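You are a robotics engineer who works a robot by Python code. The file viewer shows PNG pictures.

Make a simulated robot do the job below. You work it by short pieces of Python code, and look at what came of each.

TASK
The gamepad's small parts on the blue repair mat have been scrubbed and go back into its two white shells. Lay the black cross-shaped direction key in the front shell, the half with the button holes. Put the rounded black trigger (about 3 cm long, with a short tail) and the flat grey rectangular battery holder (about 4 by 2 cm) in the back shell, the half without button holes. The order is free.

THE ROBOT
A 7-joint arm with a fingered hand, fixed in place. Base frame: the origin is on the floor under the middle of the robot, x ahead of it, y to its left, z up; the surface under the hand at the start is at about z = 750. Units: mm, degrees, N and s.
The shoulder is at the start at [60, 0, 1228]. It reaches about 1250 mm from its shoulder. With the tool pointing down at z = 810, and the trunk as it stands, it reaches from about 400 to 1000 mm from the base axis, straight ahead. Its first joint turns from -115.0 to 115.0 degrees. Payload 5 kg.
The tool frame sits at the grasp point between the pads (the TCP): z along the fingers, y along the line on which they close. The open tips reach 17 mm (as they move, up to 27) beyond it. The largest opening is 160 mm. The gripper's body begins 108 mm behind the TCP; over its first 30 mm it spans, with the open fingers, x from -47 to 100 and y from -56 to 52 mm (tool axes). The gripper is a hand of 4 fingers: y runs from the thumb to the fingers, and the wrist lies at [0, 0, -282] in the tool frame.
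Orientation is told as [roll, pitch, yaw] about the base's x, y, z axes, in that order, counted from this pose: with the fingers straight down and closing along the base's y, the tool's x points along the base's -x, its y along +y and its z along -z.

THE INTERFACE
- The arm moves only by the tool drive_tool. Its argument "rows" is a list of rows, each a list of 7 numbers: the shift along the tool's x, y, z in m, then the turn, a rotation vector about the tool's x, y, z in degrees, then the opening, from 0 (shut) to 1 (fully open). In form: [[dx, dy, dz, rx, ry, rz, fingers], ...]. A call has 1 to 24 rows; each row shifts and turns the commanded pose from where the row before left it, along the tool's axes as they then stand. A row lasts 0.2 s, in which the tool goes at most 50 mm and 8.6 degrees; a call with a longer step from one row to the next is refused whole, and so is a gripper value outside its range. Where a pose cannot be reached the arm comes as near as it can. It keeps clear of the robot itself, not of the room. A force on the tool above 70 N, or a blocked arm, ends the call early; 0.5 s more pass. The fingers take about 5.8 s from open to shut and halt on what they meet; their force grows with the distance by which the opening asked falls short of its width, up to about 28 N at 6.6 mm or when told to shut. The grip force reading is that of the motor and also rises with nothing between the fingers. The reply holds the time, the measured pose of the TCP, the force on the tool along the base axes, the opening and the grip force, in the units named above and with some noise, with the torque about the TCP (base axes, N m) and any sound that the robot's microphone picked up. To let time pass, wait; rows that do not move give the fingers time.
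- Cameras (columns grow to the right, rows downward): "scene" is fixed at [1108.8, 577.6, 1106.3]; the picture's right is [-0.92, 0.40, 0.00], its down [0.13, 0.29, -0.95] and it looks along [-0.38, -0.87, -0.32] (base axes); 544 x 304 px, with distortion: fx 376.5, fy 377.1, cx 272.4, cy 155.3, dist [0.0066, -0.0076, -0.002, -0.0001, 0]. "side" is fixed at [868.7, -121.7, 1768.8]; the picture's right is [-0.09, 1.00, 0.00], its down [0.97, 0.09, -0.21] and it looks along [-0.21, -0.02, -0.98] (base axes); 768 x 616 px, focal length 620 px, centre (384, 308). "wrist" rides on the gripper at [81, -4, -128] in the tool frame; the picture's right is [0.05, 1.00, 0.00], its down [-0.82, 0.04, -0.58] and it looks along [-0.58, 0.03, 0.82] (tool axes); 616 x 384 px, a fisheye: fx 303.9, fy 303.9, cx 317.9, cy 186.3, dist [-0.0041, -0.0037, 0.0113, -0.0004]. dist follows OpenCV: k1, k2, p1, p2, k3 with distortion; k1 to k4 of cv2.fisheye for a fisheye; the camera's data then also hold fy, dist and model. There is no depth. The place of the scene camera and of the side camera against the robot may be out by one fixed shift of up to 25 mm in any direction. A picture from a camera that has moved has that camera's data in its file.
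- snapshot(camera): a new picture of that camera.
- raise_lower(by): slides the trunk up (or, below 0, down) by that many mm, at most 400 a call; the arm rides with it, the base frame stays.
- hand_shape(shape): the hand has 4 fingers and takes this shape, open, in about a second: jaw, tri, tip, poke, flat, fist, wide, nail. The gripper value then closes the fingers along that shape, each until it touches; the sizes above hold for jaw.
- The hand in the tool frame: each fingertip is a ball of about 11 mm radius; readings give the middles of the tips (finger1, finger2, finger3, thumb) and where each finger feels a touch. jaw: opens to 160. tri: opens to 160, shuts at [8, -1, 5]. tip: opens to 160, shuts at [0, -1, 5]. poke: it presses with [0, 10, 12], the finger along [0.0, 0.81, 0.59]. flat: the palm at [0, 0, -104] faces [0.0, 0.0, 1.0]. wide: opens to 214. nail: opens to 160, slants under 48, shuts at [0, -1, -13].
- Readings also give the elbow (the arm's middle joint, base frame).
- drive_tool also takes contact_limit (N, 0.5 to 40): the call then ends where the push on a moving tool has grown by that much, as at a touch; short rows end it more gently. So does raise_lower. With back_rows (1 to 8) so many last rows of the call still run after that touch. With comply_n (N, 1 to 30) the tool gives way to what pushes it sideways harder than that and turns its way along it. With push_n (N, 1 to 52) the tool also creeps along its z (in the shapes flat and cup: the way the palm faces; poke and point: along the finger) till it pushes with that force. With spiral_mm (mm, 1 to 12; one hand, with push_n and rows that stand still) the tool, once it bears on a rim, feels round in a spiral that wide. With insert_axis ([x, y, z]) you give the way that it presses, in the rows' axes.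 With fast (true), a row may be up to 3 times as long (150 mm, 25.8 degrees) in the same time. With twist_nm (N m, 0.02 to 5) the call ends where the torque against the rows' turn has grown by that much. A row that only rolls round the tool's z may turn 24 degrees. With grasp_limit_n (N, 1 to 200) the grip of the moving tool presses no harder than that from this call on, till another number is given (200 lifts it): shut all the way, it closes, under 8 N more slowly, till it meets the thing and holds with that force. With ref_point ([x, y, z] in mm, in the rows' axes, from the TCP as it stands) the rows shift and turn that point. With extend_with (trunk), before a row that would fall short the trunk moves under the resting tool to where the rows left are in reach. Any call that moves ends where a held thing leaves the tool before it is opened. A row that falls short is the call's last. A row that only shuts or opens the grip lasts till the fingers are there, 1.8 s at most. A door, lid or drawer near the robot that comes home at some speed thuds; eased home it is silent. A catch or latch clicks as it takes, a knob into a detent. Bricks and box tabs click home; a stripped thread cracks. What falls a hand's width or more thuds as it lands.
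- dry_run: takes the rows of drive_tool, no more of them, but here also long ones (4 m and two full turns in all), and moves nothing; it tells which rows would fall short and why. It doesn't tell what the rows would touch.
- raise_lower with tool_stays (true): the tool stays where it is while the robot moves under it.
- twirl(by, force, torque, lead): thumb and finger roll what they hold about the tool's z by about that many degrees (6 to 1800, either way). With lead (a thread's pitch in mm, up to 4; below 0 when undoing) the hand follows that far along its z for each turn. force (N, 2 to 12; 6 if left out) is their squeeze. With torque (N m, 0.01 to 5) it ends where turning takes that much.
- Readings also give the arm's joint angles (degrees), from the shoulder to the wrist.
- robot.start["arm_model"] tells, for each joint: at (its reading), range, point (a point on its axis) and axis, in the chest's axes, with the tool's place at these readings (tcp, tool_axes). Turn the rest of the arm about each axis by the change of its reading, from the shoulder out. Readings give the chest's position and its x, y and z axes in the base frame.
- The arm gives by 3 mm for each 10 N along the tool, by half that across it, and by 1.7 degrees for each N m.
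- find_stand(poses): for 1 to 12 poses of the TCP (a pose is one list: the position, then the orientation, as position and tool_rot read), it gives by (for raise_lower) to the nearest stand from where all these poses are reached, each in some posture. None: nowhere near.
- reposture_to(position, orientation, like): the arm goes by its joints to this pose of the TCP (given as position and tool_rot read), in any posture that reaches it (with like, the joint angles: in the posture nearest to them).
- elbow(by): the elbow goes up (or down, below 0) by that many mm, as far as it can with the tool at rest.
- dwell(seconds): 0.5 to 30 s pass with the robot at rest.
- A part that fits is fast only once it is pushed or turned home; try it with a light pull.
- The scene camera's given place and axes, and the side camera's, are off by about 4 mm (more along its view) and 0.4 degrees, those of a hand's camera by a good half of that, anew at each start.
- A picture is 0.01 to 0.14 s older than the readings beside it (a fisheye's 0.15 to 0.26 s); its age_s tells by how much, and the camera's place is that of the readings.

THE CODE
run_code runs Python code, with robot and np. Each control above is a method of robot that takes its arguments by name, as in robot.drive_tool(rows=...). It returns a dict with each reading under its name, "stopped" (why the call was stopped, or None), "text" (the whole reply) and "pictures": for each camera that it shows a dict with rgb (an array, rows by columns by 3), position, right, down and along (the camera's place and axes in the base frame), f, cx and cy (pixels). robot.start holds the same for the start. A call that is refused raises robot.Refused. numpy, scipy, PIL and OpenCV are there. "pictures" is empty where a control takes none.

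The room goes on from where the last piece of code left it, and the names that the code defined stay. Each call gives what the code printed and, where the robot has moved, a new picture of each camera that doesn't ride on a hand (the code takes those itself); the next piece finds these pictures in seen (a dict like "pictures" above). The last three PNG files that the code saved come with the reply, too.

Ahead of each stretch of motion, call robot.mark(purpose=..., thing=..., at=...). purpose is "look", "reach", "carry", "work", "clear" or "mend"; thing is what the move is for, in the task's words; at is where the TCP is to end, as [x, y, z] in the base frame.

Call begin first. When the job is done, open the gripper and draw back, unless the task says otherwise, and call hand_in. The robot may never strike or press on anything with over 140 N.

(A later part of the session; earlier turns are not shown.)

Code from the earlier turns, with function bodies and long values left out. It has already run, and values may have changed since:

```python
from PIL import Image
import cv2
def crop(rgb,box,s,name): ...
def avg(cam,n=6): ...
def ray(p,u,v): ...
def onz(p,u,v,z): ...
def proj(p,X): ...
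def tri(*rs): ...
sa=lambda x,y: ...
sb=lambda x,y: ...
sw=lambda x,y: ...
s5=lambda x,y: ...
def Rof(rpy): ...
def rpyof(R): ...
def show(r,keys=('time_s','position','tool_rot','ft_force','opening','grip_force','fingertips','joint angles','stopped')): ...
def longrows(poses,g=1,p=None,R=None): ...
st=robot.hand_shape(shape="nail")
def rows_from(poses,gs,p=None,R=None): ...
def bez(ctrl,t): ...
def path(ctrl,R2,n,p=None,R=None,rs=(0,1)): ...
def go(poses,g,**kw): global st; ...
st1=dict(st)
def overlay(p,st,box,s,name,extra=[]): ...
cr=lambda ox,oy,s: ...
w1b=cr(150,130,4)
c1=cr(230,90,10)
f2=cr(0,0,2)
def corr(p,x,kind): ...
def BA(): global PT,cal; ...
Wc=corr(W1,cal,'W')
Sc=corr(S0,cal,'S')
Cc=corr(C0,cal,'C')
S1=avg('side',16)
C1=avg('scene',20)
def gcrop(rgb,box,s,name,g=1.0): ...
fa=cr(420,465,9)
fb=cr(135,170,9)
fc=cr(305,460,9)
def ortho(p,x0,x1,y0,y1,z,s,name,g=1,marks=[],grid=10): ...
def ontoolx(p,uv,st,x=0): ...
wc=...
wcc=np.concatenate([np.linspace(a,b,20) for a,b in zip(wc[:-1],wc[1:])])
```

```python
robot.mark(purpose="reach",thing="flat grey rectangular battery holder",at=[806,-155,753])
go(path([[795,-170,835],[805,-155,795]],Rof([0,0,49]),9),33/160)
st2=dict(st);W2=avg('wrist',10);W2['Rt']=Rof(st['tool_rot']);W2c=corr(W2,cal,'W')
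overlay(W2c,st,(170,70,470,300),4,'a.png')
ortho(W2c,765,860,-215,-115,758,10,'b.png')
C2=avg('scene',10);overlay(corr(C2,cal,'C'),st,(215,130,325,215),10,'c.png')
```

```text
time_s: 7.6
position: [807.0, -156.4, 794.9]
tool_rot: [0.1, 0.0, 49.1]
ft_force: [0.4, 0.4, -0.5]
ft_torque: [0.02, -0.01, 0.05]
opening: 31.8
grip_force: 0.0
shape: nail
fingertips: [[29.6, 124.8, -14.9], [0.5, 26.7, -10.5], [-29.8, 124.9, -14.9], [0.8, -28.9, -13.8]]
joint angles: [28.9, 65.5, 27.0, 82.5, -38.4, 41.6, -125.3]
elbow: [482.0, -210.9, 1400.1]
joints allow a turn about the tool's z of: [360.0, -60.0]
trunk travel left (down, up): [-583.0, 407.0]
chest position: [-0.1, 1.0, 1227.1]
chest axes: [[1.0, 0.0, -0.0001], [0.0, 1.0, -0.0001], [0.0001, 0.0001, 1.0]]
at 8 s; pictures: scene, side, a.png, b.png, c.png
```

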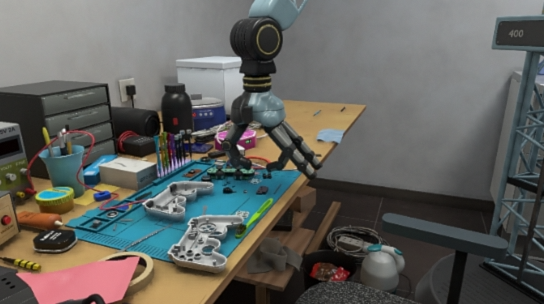

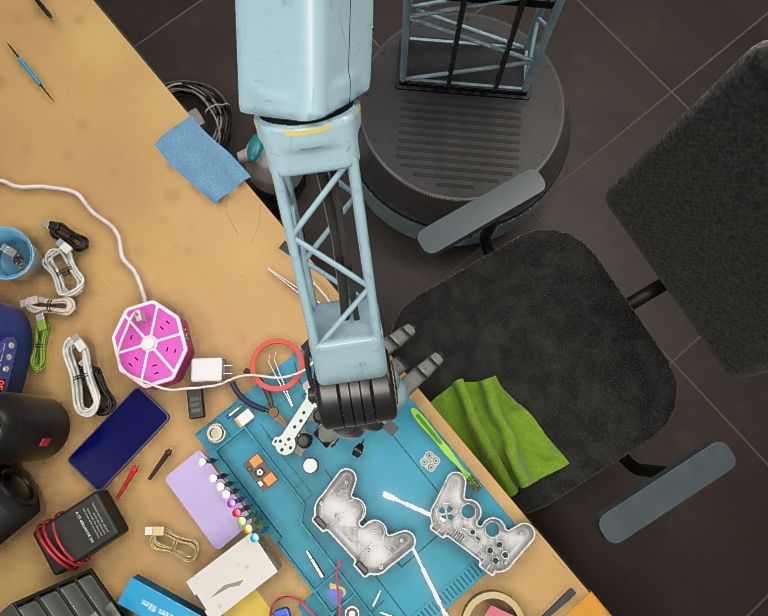

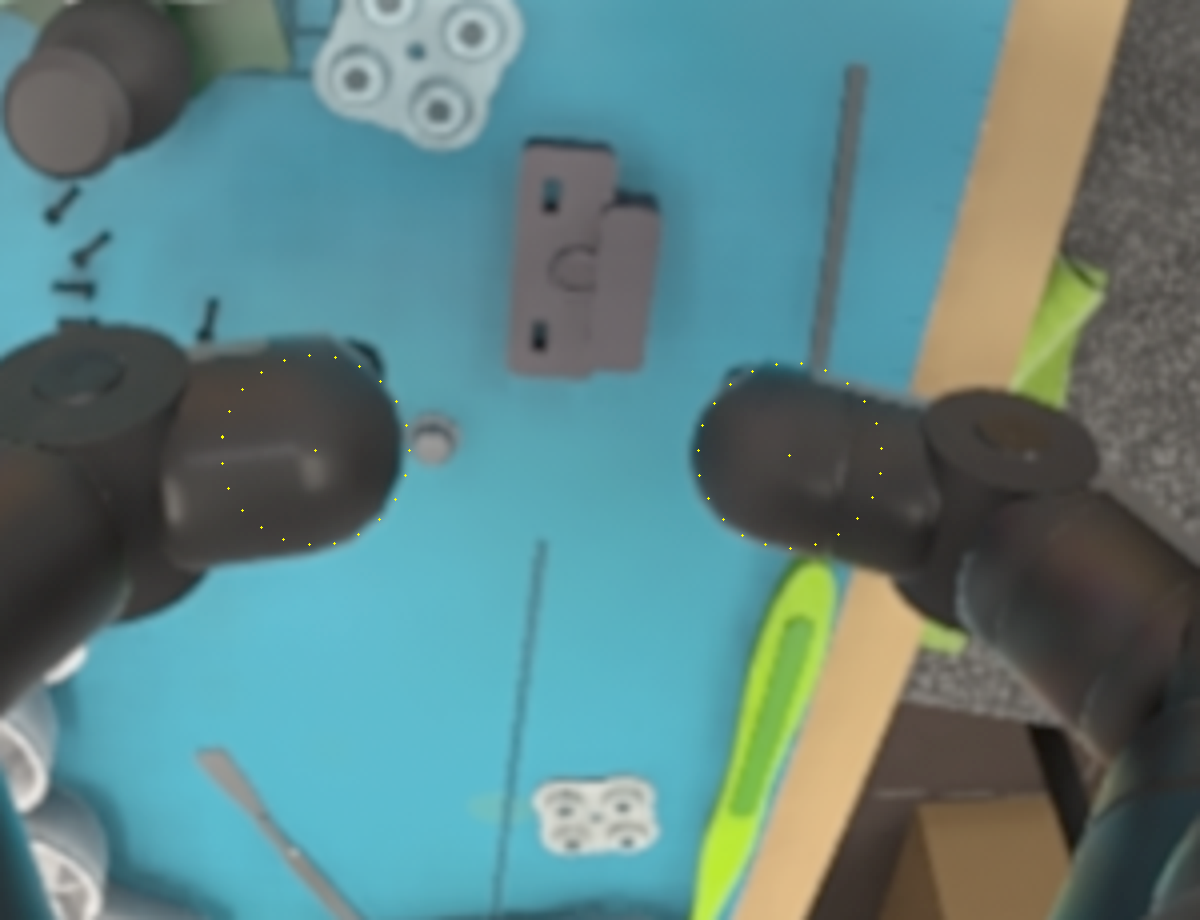

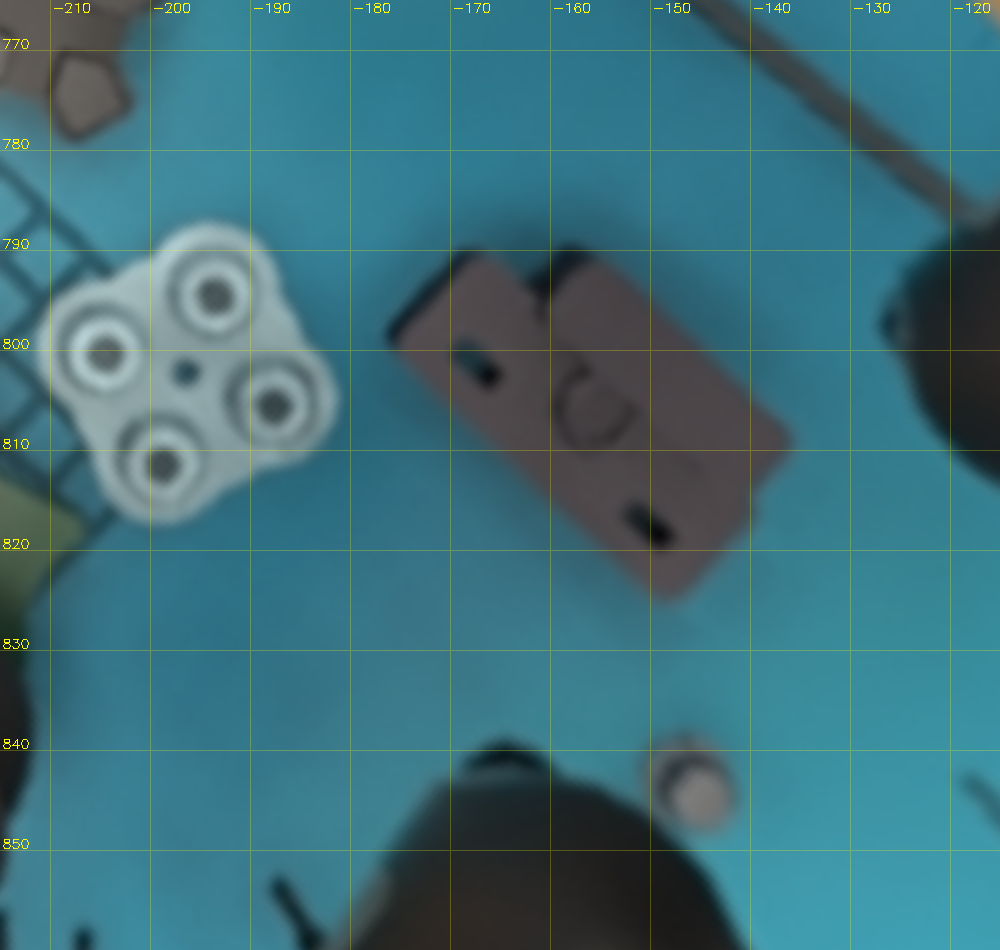

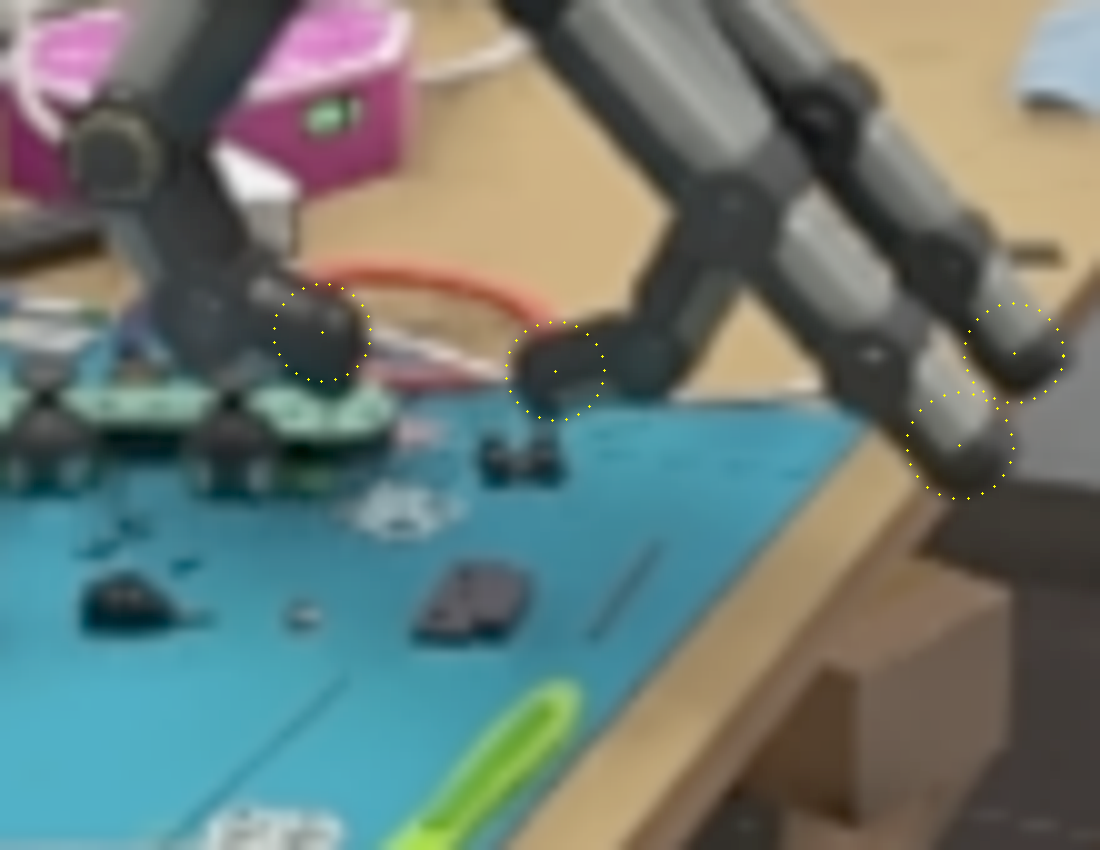

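```python
go(path([[804.5,-152.9,775],[804.5,-152.9,757.5]],Rof([0,0,47.3]),7),33/160)
st=robot.drive_tool(rows=[[0,0,0,0,0,0,33/160]]*3,push_n=3);print(st['text'])
W=avg('wrist',3);W['Rt']=Rof(st['tool_rot']);overlay(corr(W,cal,'W'),st,(170,70,470,300),4,'a.png')
C2=avg('scene',5);overlay(corr(C2,cal,'C'),st,(215,140,325,225),10,'c.png')
```

```text
time_s: 9.3
position: [803.4, -151.7, 758.2]
tool_rot: [0.1, 0.1, 47.1]
ft_force: [0.3, -0.1, 0.9]
ft_torque: [0.01, 0.02, 0.02]
opening: 31.8
grip_force: 0.1
shape: nail
fingertips: [[29.6, 124.8, -14.9], [0.5, 26.7, -10.5], [-29.8, 124.9, -14.9], [0.8, -28.9, -13.8]]
joint angles: [27.5, 68.3, 25.2, 81.6, -38.9, 39.0, -122.6]
elbow: [494.6, -206.8, 1376.0]
joints allow a turn about the tool's z of: [360.0, -60.0]
trunk travel left (down, up): [-583.0, 407.0]
chest position: [0.1, 0.9, 1227.1]
chest axes: [[1.0, 0.0, -0.0002], [0.0, 1.0, 0.0], [0.0002, 0.0, 1.0]]
time_s: 10.3
position: [805.7, -151.1, 753.2]
tool_rot: [0.1, 0.1, 47.1]
ft_force: [-0.2, 0.7, -0.3]
mean force: [0.35, 0.23, 0.14]
ft_torque: [0.03, -0.01, -0.02]
opening: 31.8
grip_force: 0.0
shape: nail
fingertips: [[29.6, 124.8, -14.9], [0.5, 26.7, -10.5], [-29.8, 124.9, -14.9], [0.8, -28.9, -13.8]]
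joint angles: [27.5, 68.5, 25.1, 81.6, -39.0, 38.8, -122.6]
elbow: [496.6, -202.0, 1373.4]
joints allow a turn about the tool's z of: [360.0, -60.0]
trunk travel left (down, up): [-583.0, 407.0]
chest position: [0.0, 0.8, 1227.1]
chest axes: [[1.0, 0.0, -0.0002], [0.0, 1.0, 0.0001], [0.0002, -0.0001, 1.0]]
at 10 s; pictures: scene, side, a.png, c.png
```

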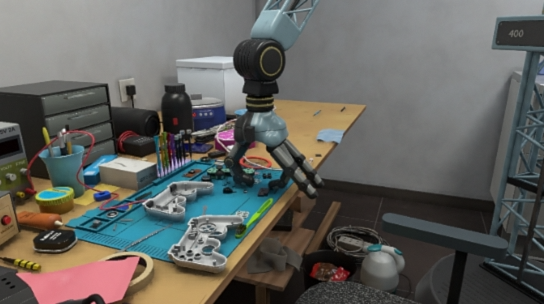

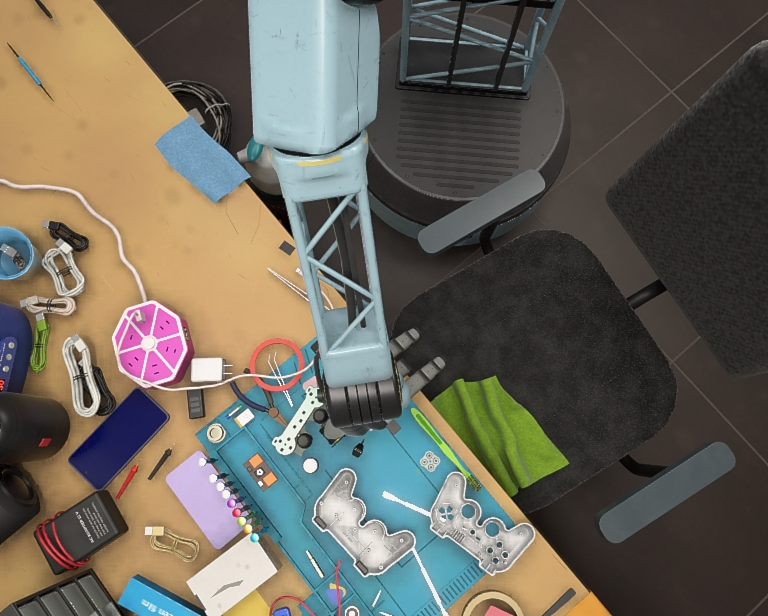

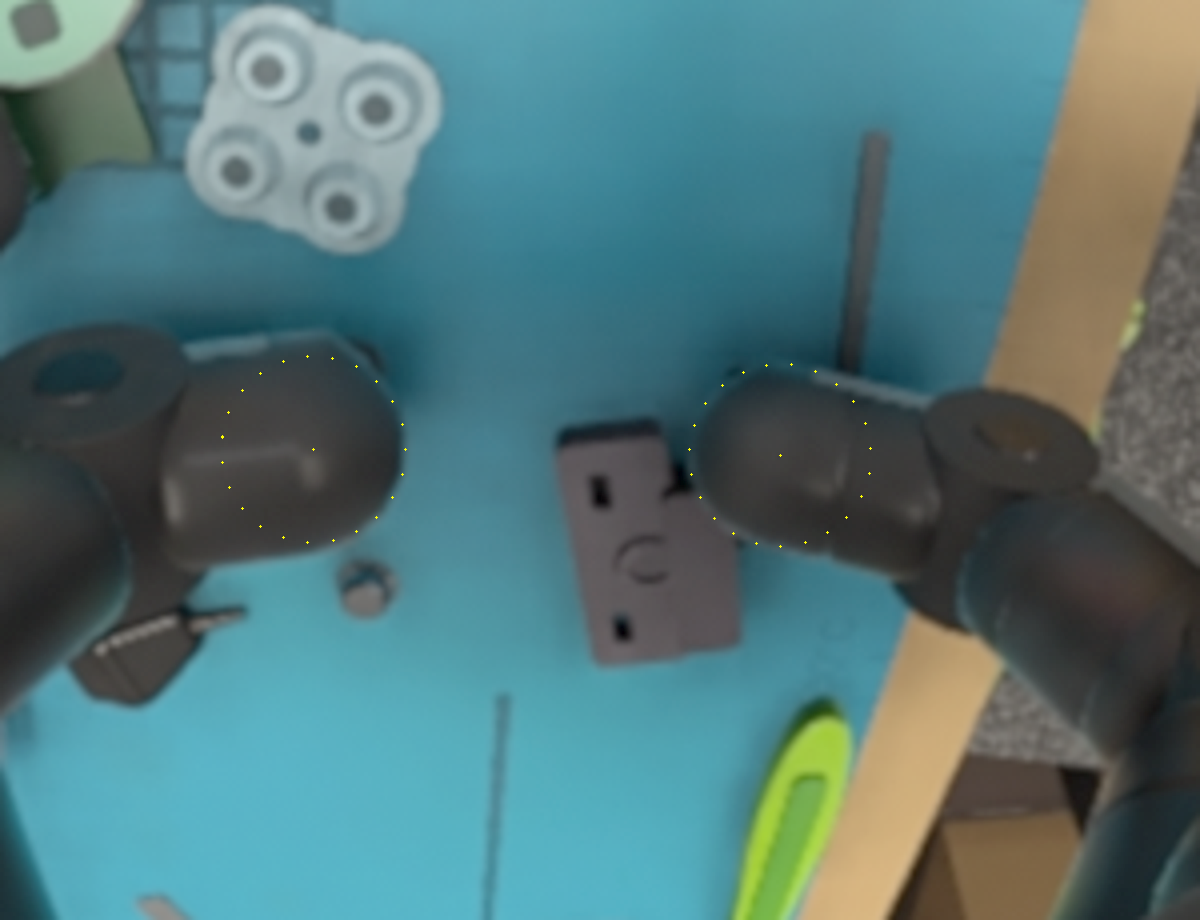

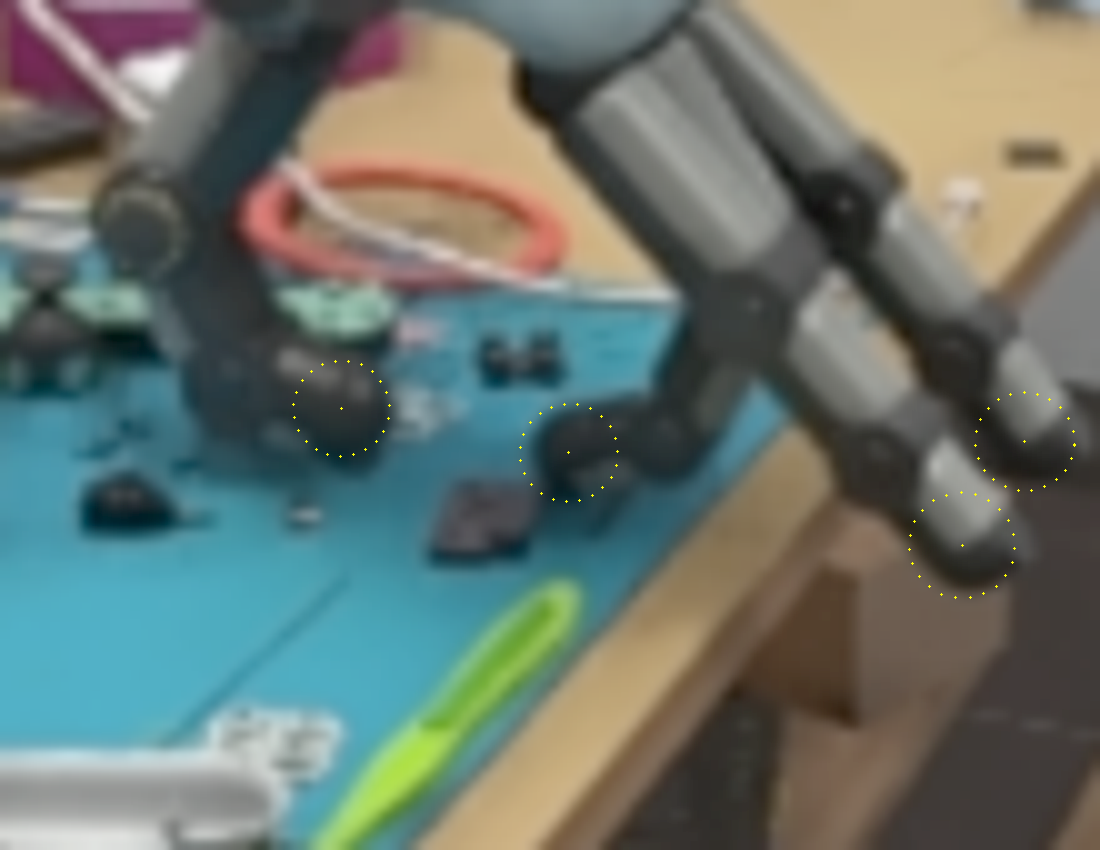

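```python
def wr(n=6):
    W=avg('wrist',n);W['Rt']=Rof(st['tool_rot']);return W,corr(W,cal,'W')
st3=dict(st);W3,W3c=wr(8)
R=Rof(st['tool_rot']);tips=[np.array(st['position'])+R@np.array(f) for f in st['fingertips']];print(tips)
ortho(W3c,765,870,-205,-100,758,10,'b.png',marks=[(t[0],t[1],11) for t in tips])
crop(W3['rgb'],(0,0,616,384),2,'a.png')
print(W3['position'],W['position'])
```

```text
[array([694.2, -87.8, 768.4]), array([ 785.8, -133.3,  763.7]), array([734.5, -44.2, 768.3]), array([ 826.4, -171.4,  767. ])]
[ 754.1 -213.7  883.2] [ 754.1 -213.7  883.2]
at 10 s; pictures: b.png, a.png
```

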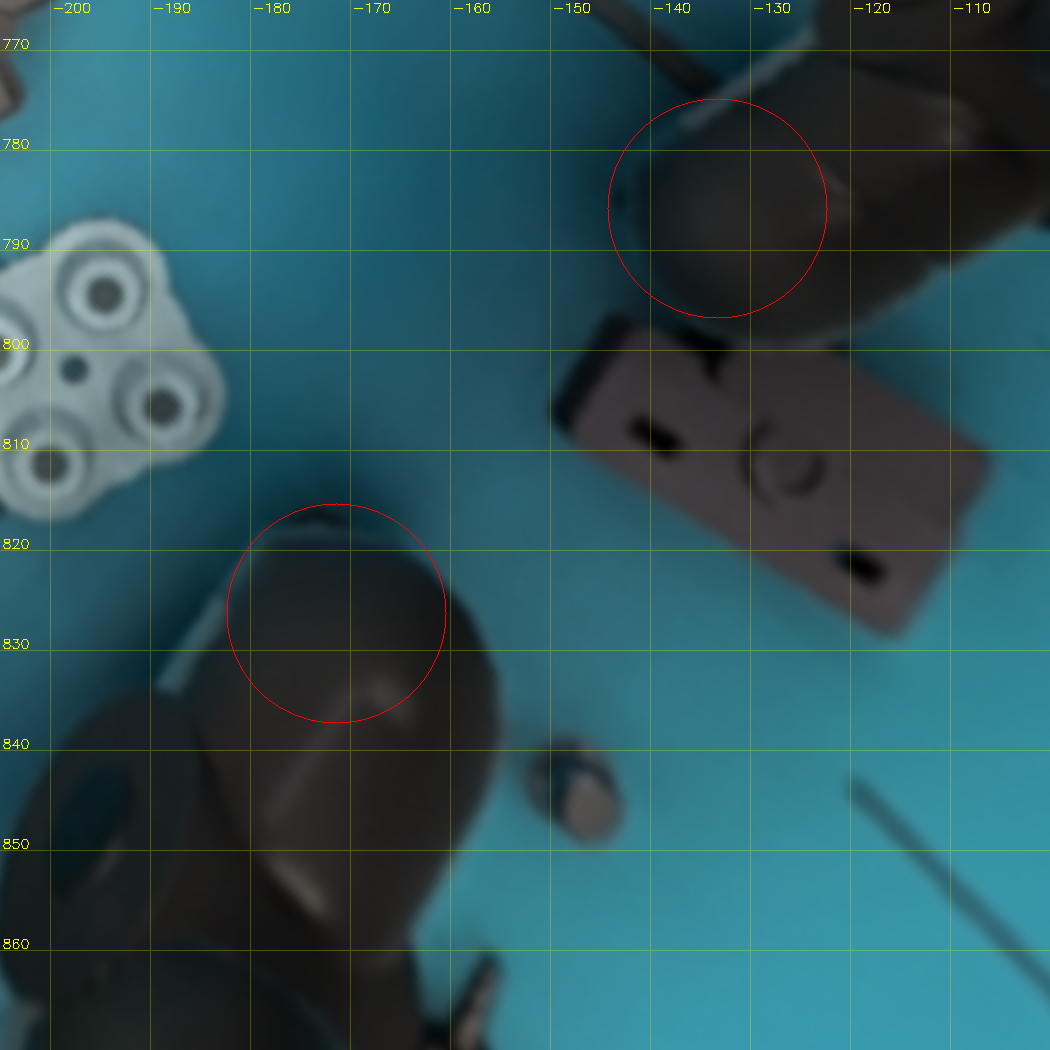

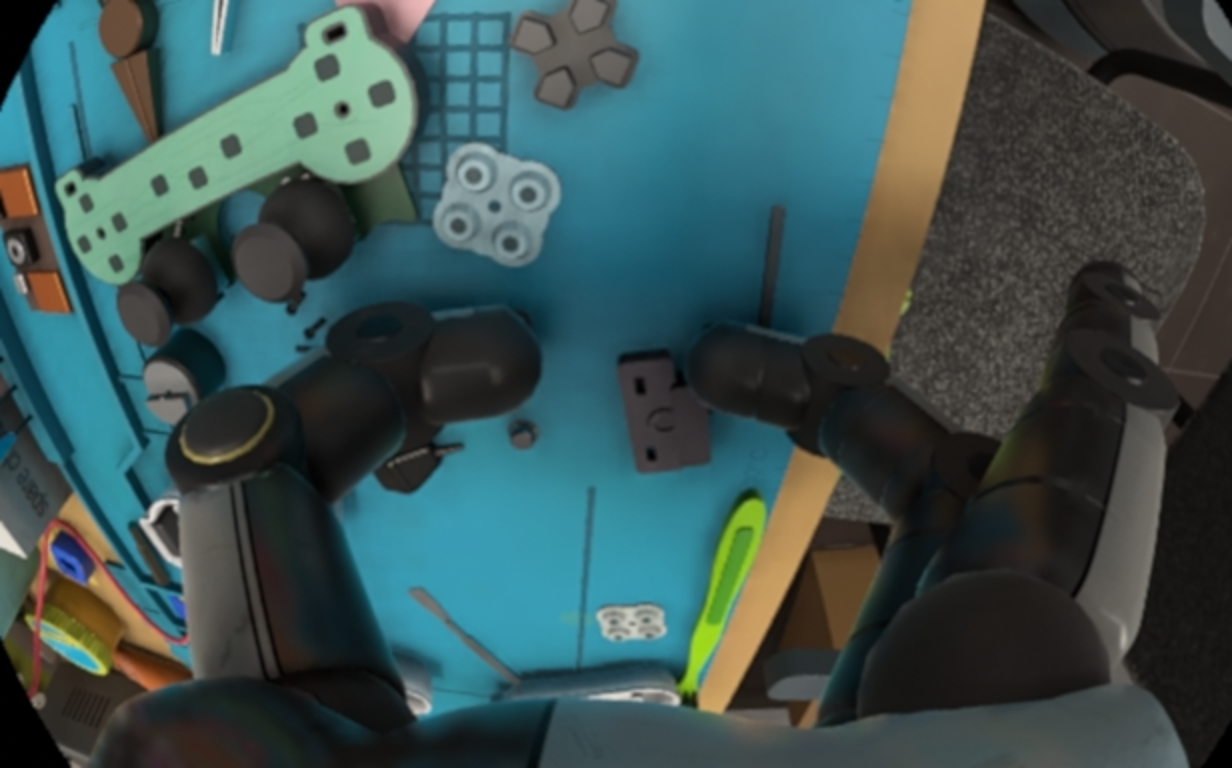

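```python
robot.mark(purpose="mend",thing="flat grey rectangular battery holder",at=[808.5,-123.1,754])
go(path([[805.7,-151,775],[808.5,-123.3,778],[808.3,-123.5,756]],Rof([0,0,58]),9,rs=(.15,.85)),33/160)
st4=dict(st);W4,W4c=wr(8)
R=Rof(st['tool_rot']);tips=[np.array(st['position'])+R@np.array(f) for f in st['fingertips']];print(tips)
ortho(W4c,765,870,-180,-75,758,10,'b.png',marks=[(t[0],t[1],11) for t in tips])
overlay(W4c,st,(170,70,470,300),4,'a.png')
```

```text
time_s: 12.5
position: [807.3, -121.9, 756.2]
tool_rot: [0.1, -0.3, 58.2]
ft_force: [0.2, -0.5, 0.2]
ft_torque: [-0.02, 0.02, 0.0]
opening: 31.8
grip_force: 0.0
shape: nail
fingertips: [[29.6, 124.8, -14.9], [0.5, 26.7, -10.5], [-29.8, 124.9, -14.9], [0.8, -28.9, -13.8]]
joint angles: [26.9, 68.6, 27.3, 82.5, -41.7, 39.2, -129.8]
elbow: [496.7, -197.8, 1371.7]
joints allow a turn about the tool's z of: [360.0, -50.0]
trunk travel left (down, up): [-583.0, 407.0]
chest position: [0.1, 1.0, 1227.1]
chest axes: [[1.0, 0.0, -0.0002], [0.0, 1.0, -0.0001], [0.0002, 0.0001, 1.0]]
[array([685.6, -81.4, 771.2]), array([ 784.3, -108.3,  766.7]), array([716.8, -30.8, 771.5]), array([ 831.4, -137.9,  769.9])]
at 12 s; pictures: scene, side, b.png, a.png
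```

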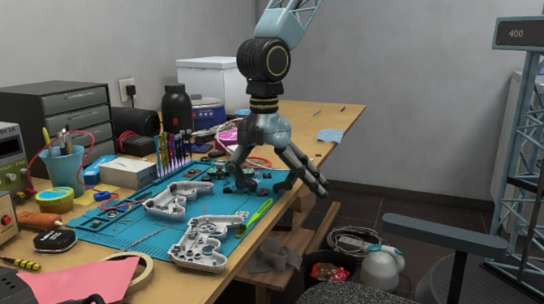

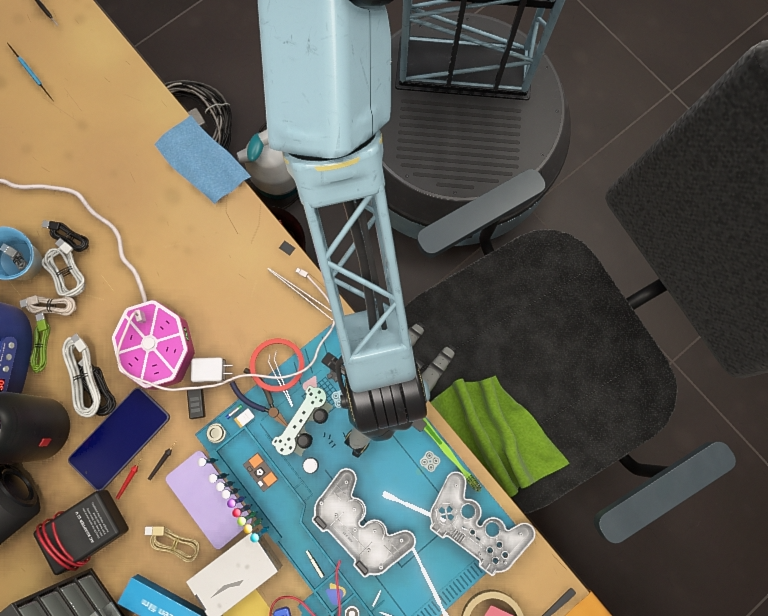

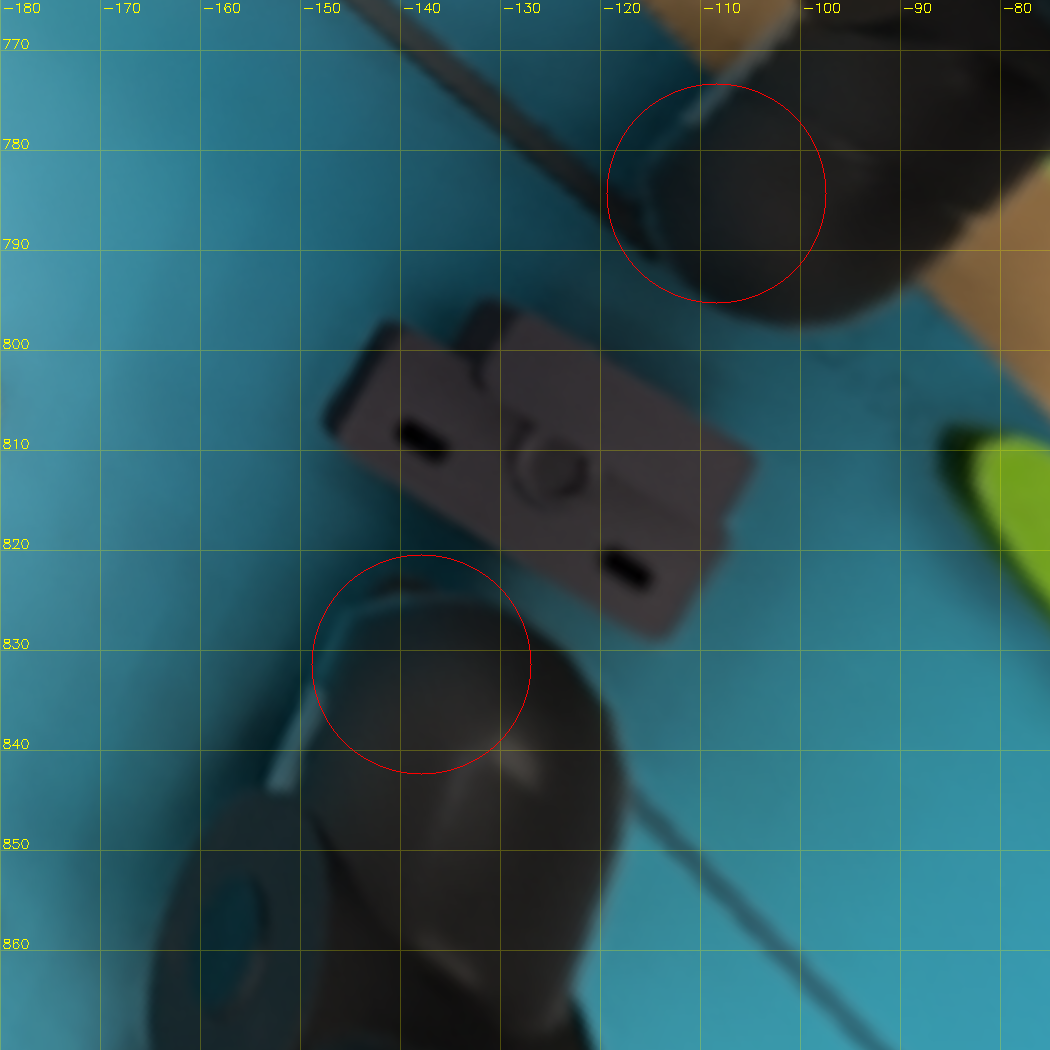

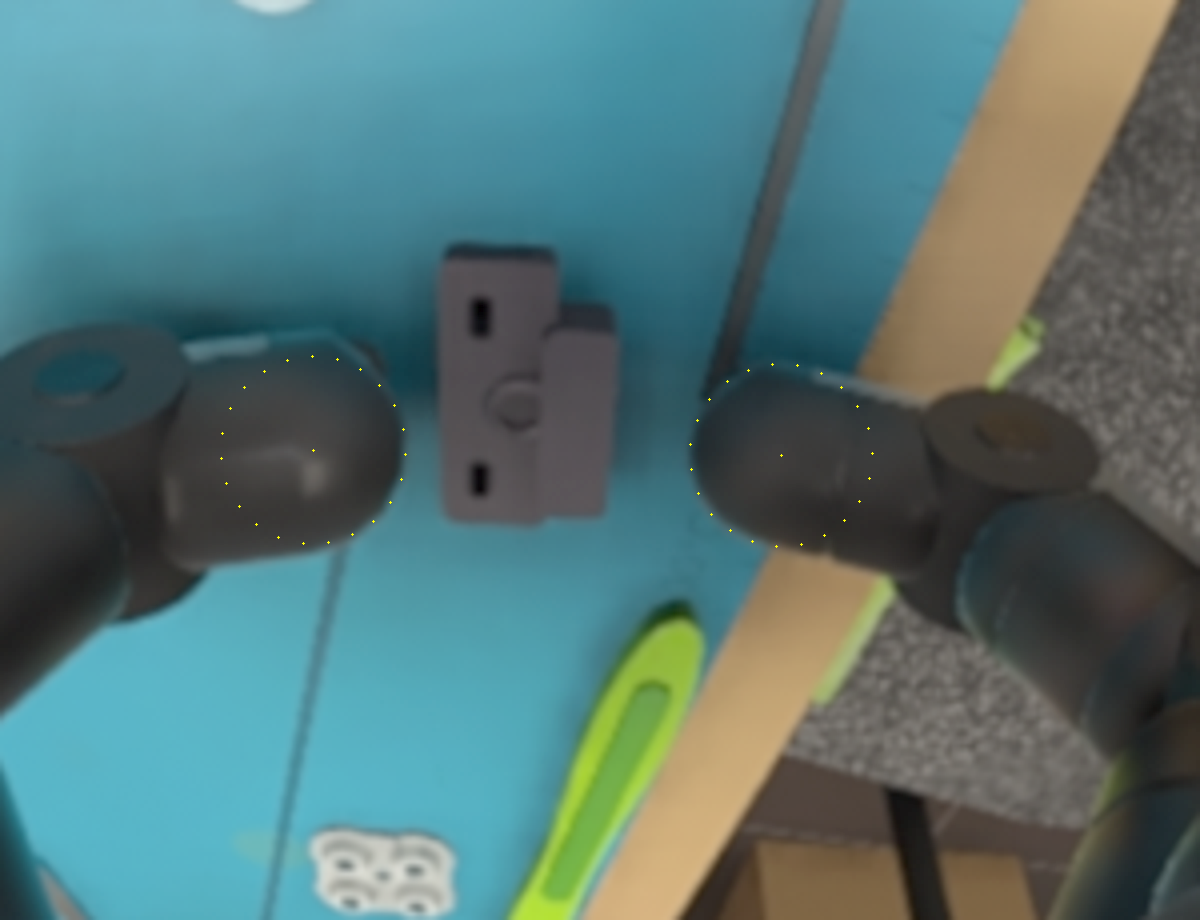

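```python
robot.mark(purpose="reach",thing="flat grey rectangular battery holder",at=[808.5,-123.1,752])
st=robot.drive_tool(rows=[[0,-0.0005,0,0,0,0,33/160]]*2+[[0,0,0,0,0,0,33/160]]*4,push_n=3);print(st['text'])
fz=st.get('mean force',st['ft_force'])[2]
if fz>1.5:
    st=robot.drive_tool(rows=[[0,0,0,0,0,0,0]]*2,push_n=3,grasp_limit_n=5);print(st['text'])
W5,W5c=wr(4);overlay(W5c,st,(170,70,470,300),4,'a.png')
C2=avg('scene',5);overlay(corr(C2,cal,'C'),st,(215,140,325,225),10,'c.png')
```

```text
time_s: 13.8
position: [808.3, -123.4, 753.3]
tool_rot: [0.0, -0.4, 58.2]
ft_force: [-0.9, -0.3, 2.1]
mean force: [-0.52, -0.16, 2.23]
ft_torque: [-0.07, -0.1, 0.02]
opening: 32.1
grip_force: 0.1
shape: nail
fingertips: [[29.6, 124.8, -14.9], [0.5, 26.7, -10.5], [-29.8, 124.9, -14.9], [0.8, -28.9, -13.8]]
touch: [-, [0.6, 20.2, -0.1], -, [-1.3, -38.9, -4.0]]
joint angles: [26.8, 68.9, 27.2, 82.1, -41.8, 39.0, -129.7]
elbow: [497.4, -199.7, 1373.1]
joints allow a turn about the tool's z of: [360.0, -50.0]
trunk travel left (down, up): [-583.0, 407.0]
chest position: [-0.3, 0.9, 1227.1]
chest axes: [[1.0, 0.0, 0.0001], [0.0, 1.0, 0.0], [-0.0001, 0.0, 1.0]]
time_s: 16.2
position: [808.2, -123.3, 754.1]
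tool_rot: [-0.1, -0.5, 58.2]
ft_force: [0.8, -0.1, 2.2]
mean force: [-0.36, 0.12, 2.12]
ft_torque: [-0.02, -0.02, 0.01]
opening: 13.8
grip_force: 5.0
shape: nail
fingertips: [[30.0, 105.4, 0.1], [-0.3, 15.3, -11.9], [-29.3, 102.1, 1.6], [0.3, -21.9, -14.3]]
touch: [-, [0.7, 7.8, -8.5], -, [1.6, -13.0, -3.1]]
joint angles: [26.8, 69.0, 27.2, 82.0, -41.8, 39.1, -129.8]
elbow: [495.5, -201.6, 1370.9]
joints allow a turn about the tool's z of: [360.0, -50.0]
trunk travel left (down, up): [-583.0, 407.0]
chest position: [-0.2, 0.9, 1227.1]
chest axes: [[1.0, 0.0, 0.0], [0.0, 1.0, 0.0], [0.0, 0.0, 1.0]]
at 16 s; pictures: scene, side, a.png, c.png
```

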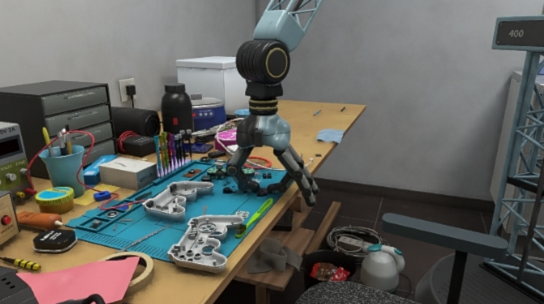

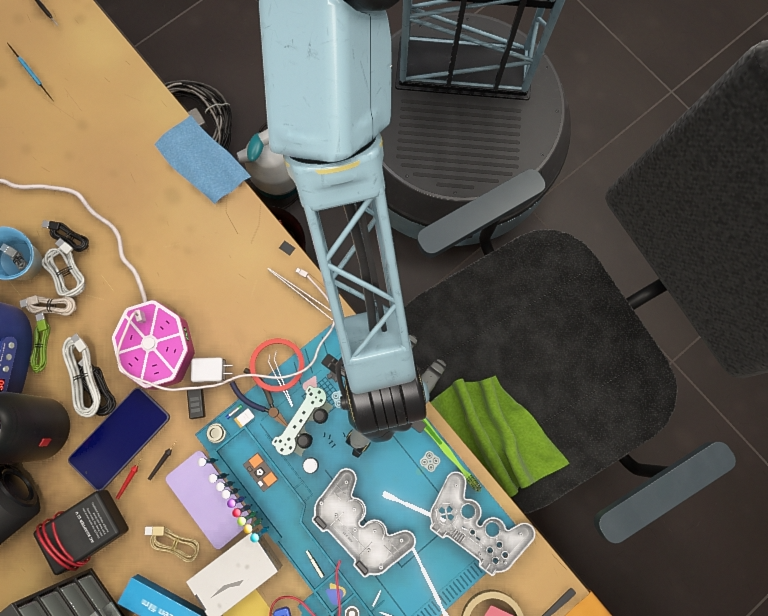

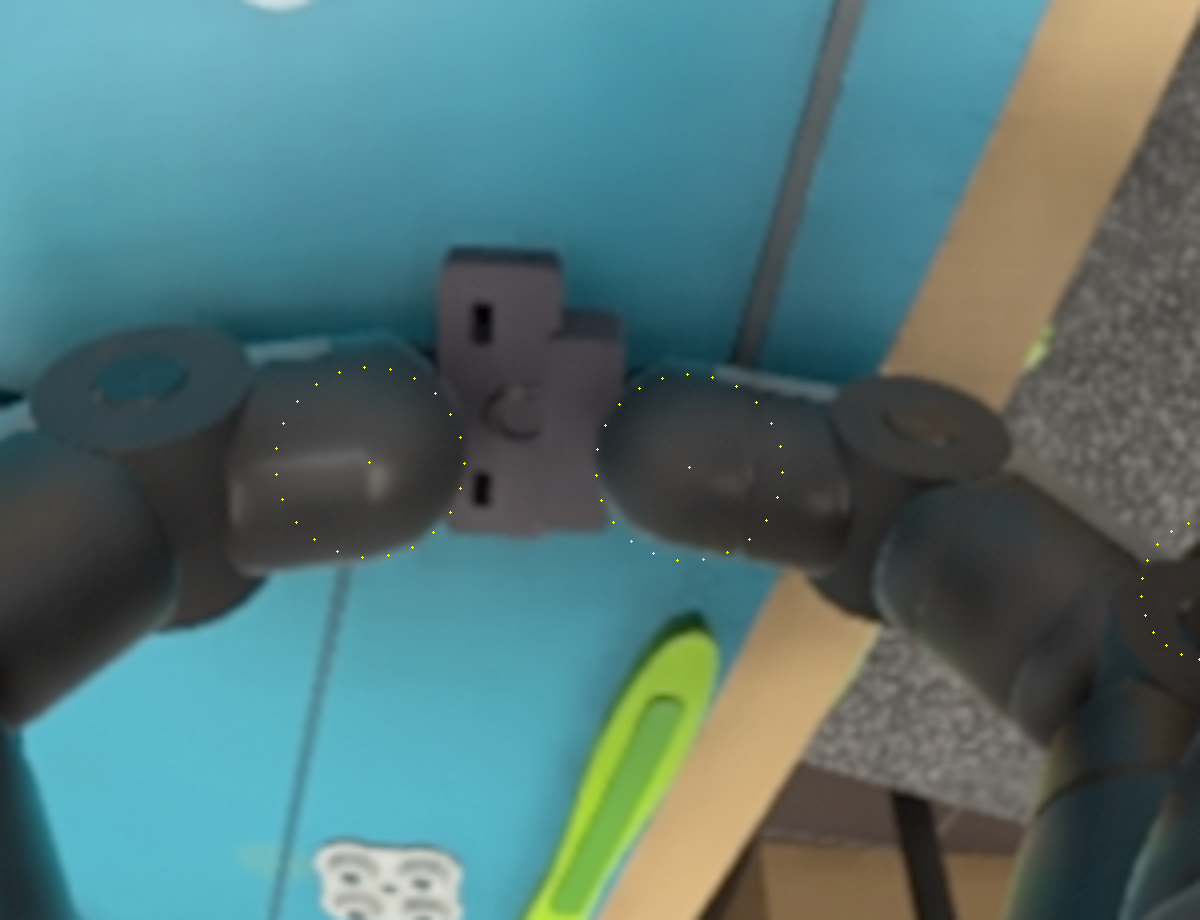

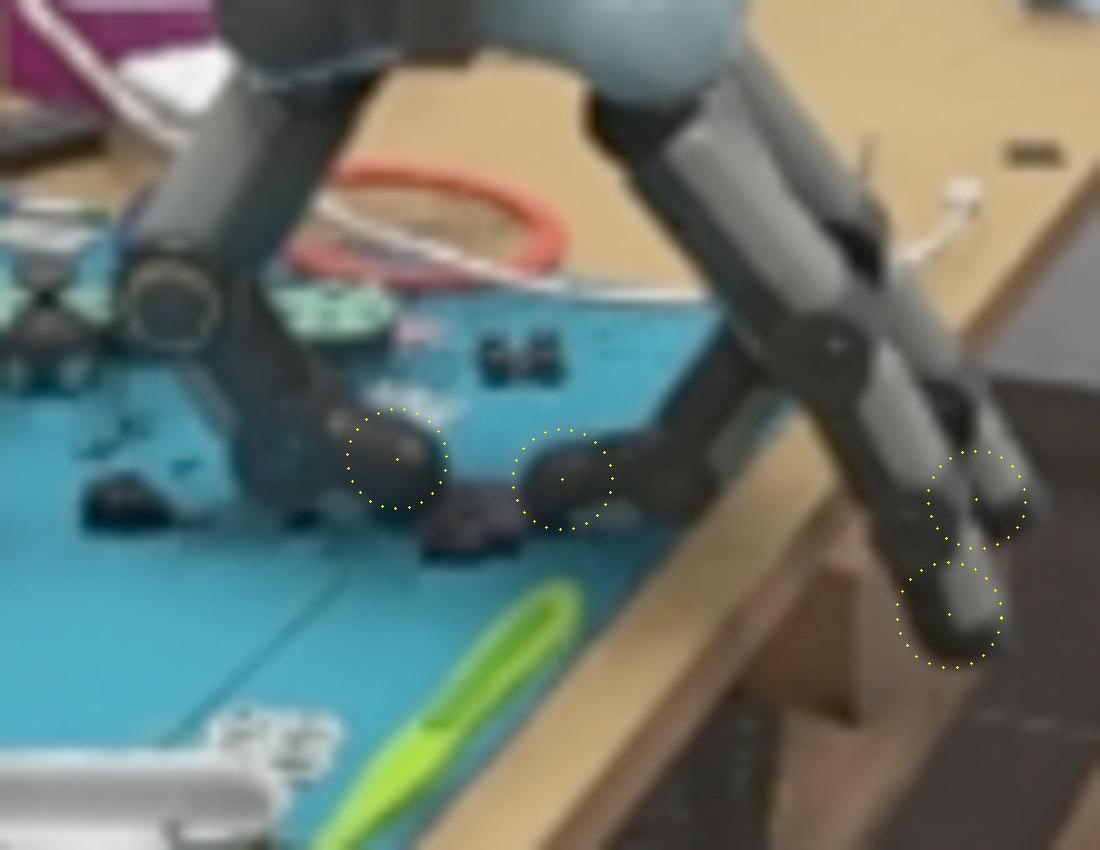

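```python
robot.mark(purpose="carry",thing="flat grey rectangular battery holder",at=[1005,-163,774])
st=robot.drive_tool(rows=[[0,0,-0.005,0,0,0,0]]+[[0,0,-0.008,0,0,0,0]]*4);print(st['text'])
W6,W6c=wr(4);overlay(W6c,st,(170,70,470,330),4,'a.png')
C2=avg('scene',5);overlay(corr(C2,cal,'C'),st,(215,130,325,215),10,'c.png')
```

```text
time_s: 17.6
position: [807.6, -123.1, 788.6]
tool_rot: [-0.1, -0.6, 58.2]
ft_force: [0.3, -1.2, 0.3]
ft_torque: [-0.03, 0.03, -0.02]
opening: 13.1
grip_force: 4.7
shape: nail
fingertips: [[29.6, 101.5, 1.6], [-0.3, 15.3, -11.9], [-30.8, 100.0, 1.8], [0.1, -22.3, -13.5]]
touch: [-, [2.0, 7.5, -6.8], -, [2.2, -14.5, -1.1]]
joint angles: [27.6, 65.9, 28.3, 83.7, -40.8, 40.7, -130.2]
elbow: [488.9, -200.3, 1399.1]
joints allow a turn about the tool's z of: [360.0, -50.0]
trunk travel left (down, up): [-583.0, 407.0]
chest position: [-0.2, 0.9, 1227.1]
chest axes: [[1.0, 0.0, 0.0], [0.0, 1.0, 0.0], [0.0, 0.0, 1.0]]
at 18 s; pictures: scene, side, a.png, c.png
```

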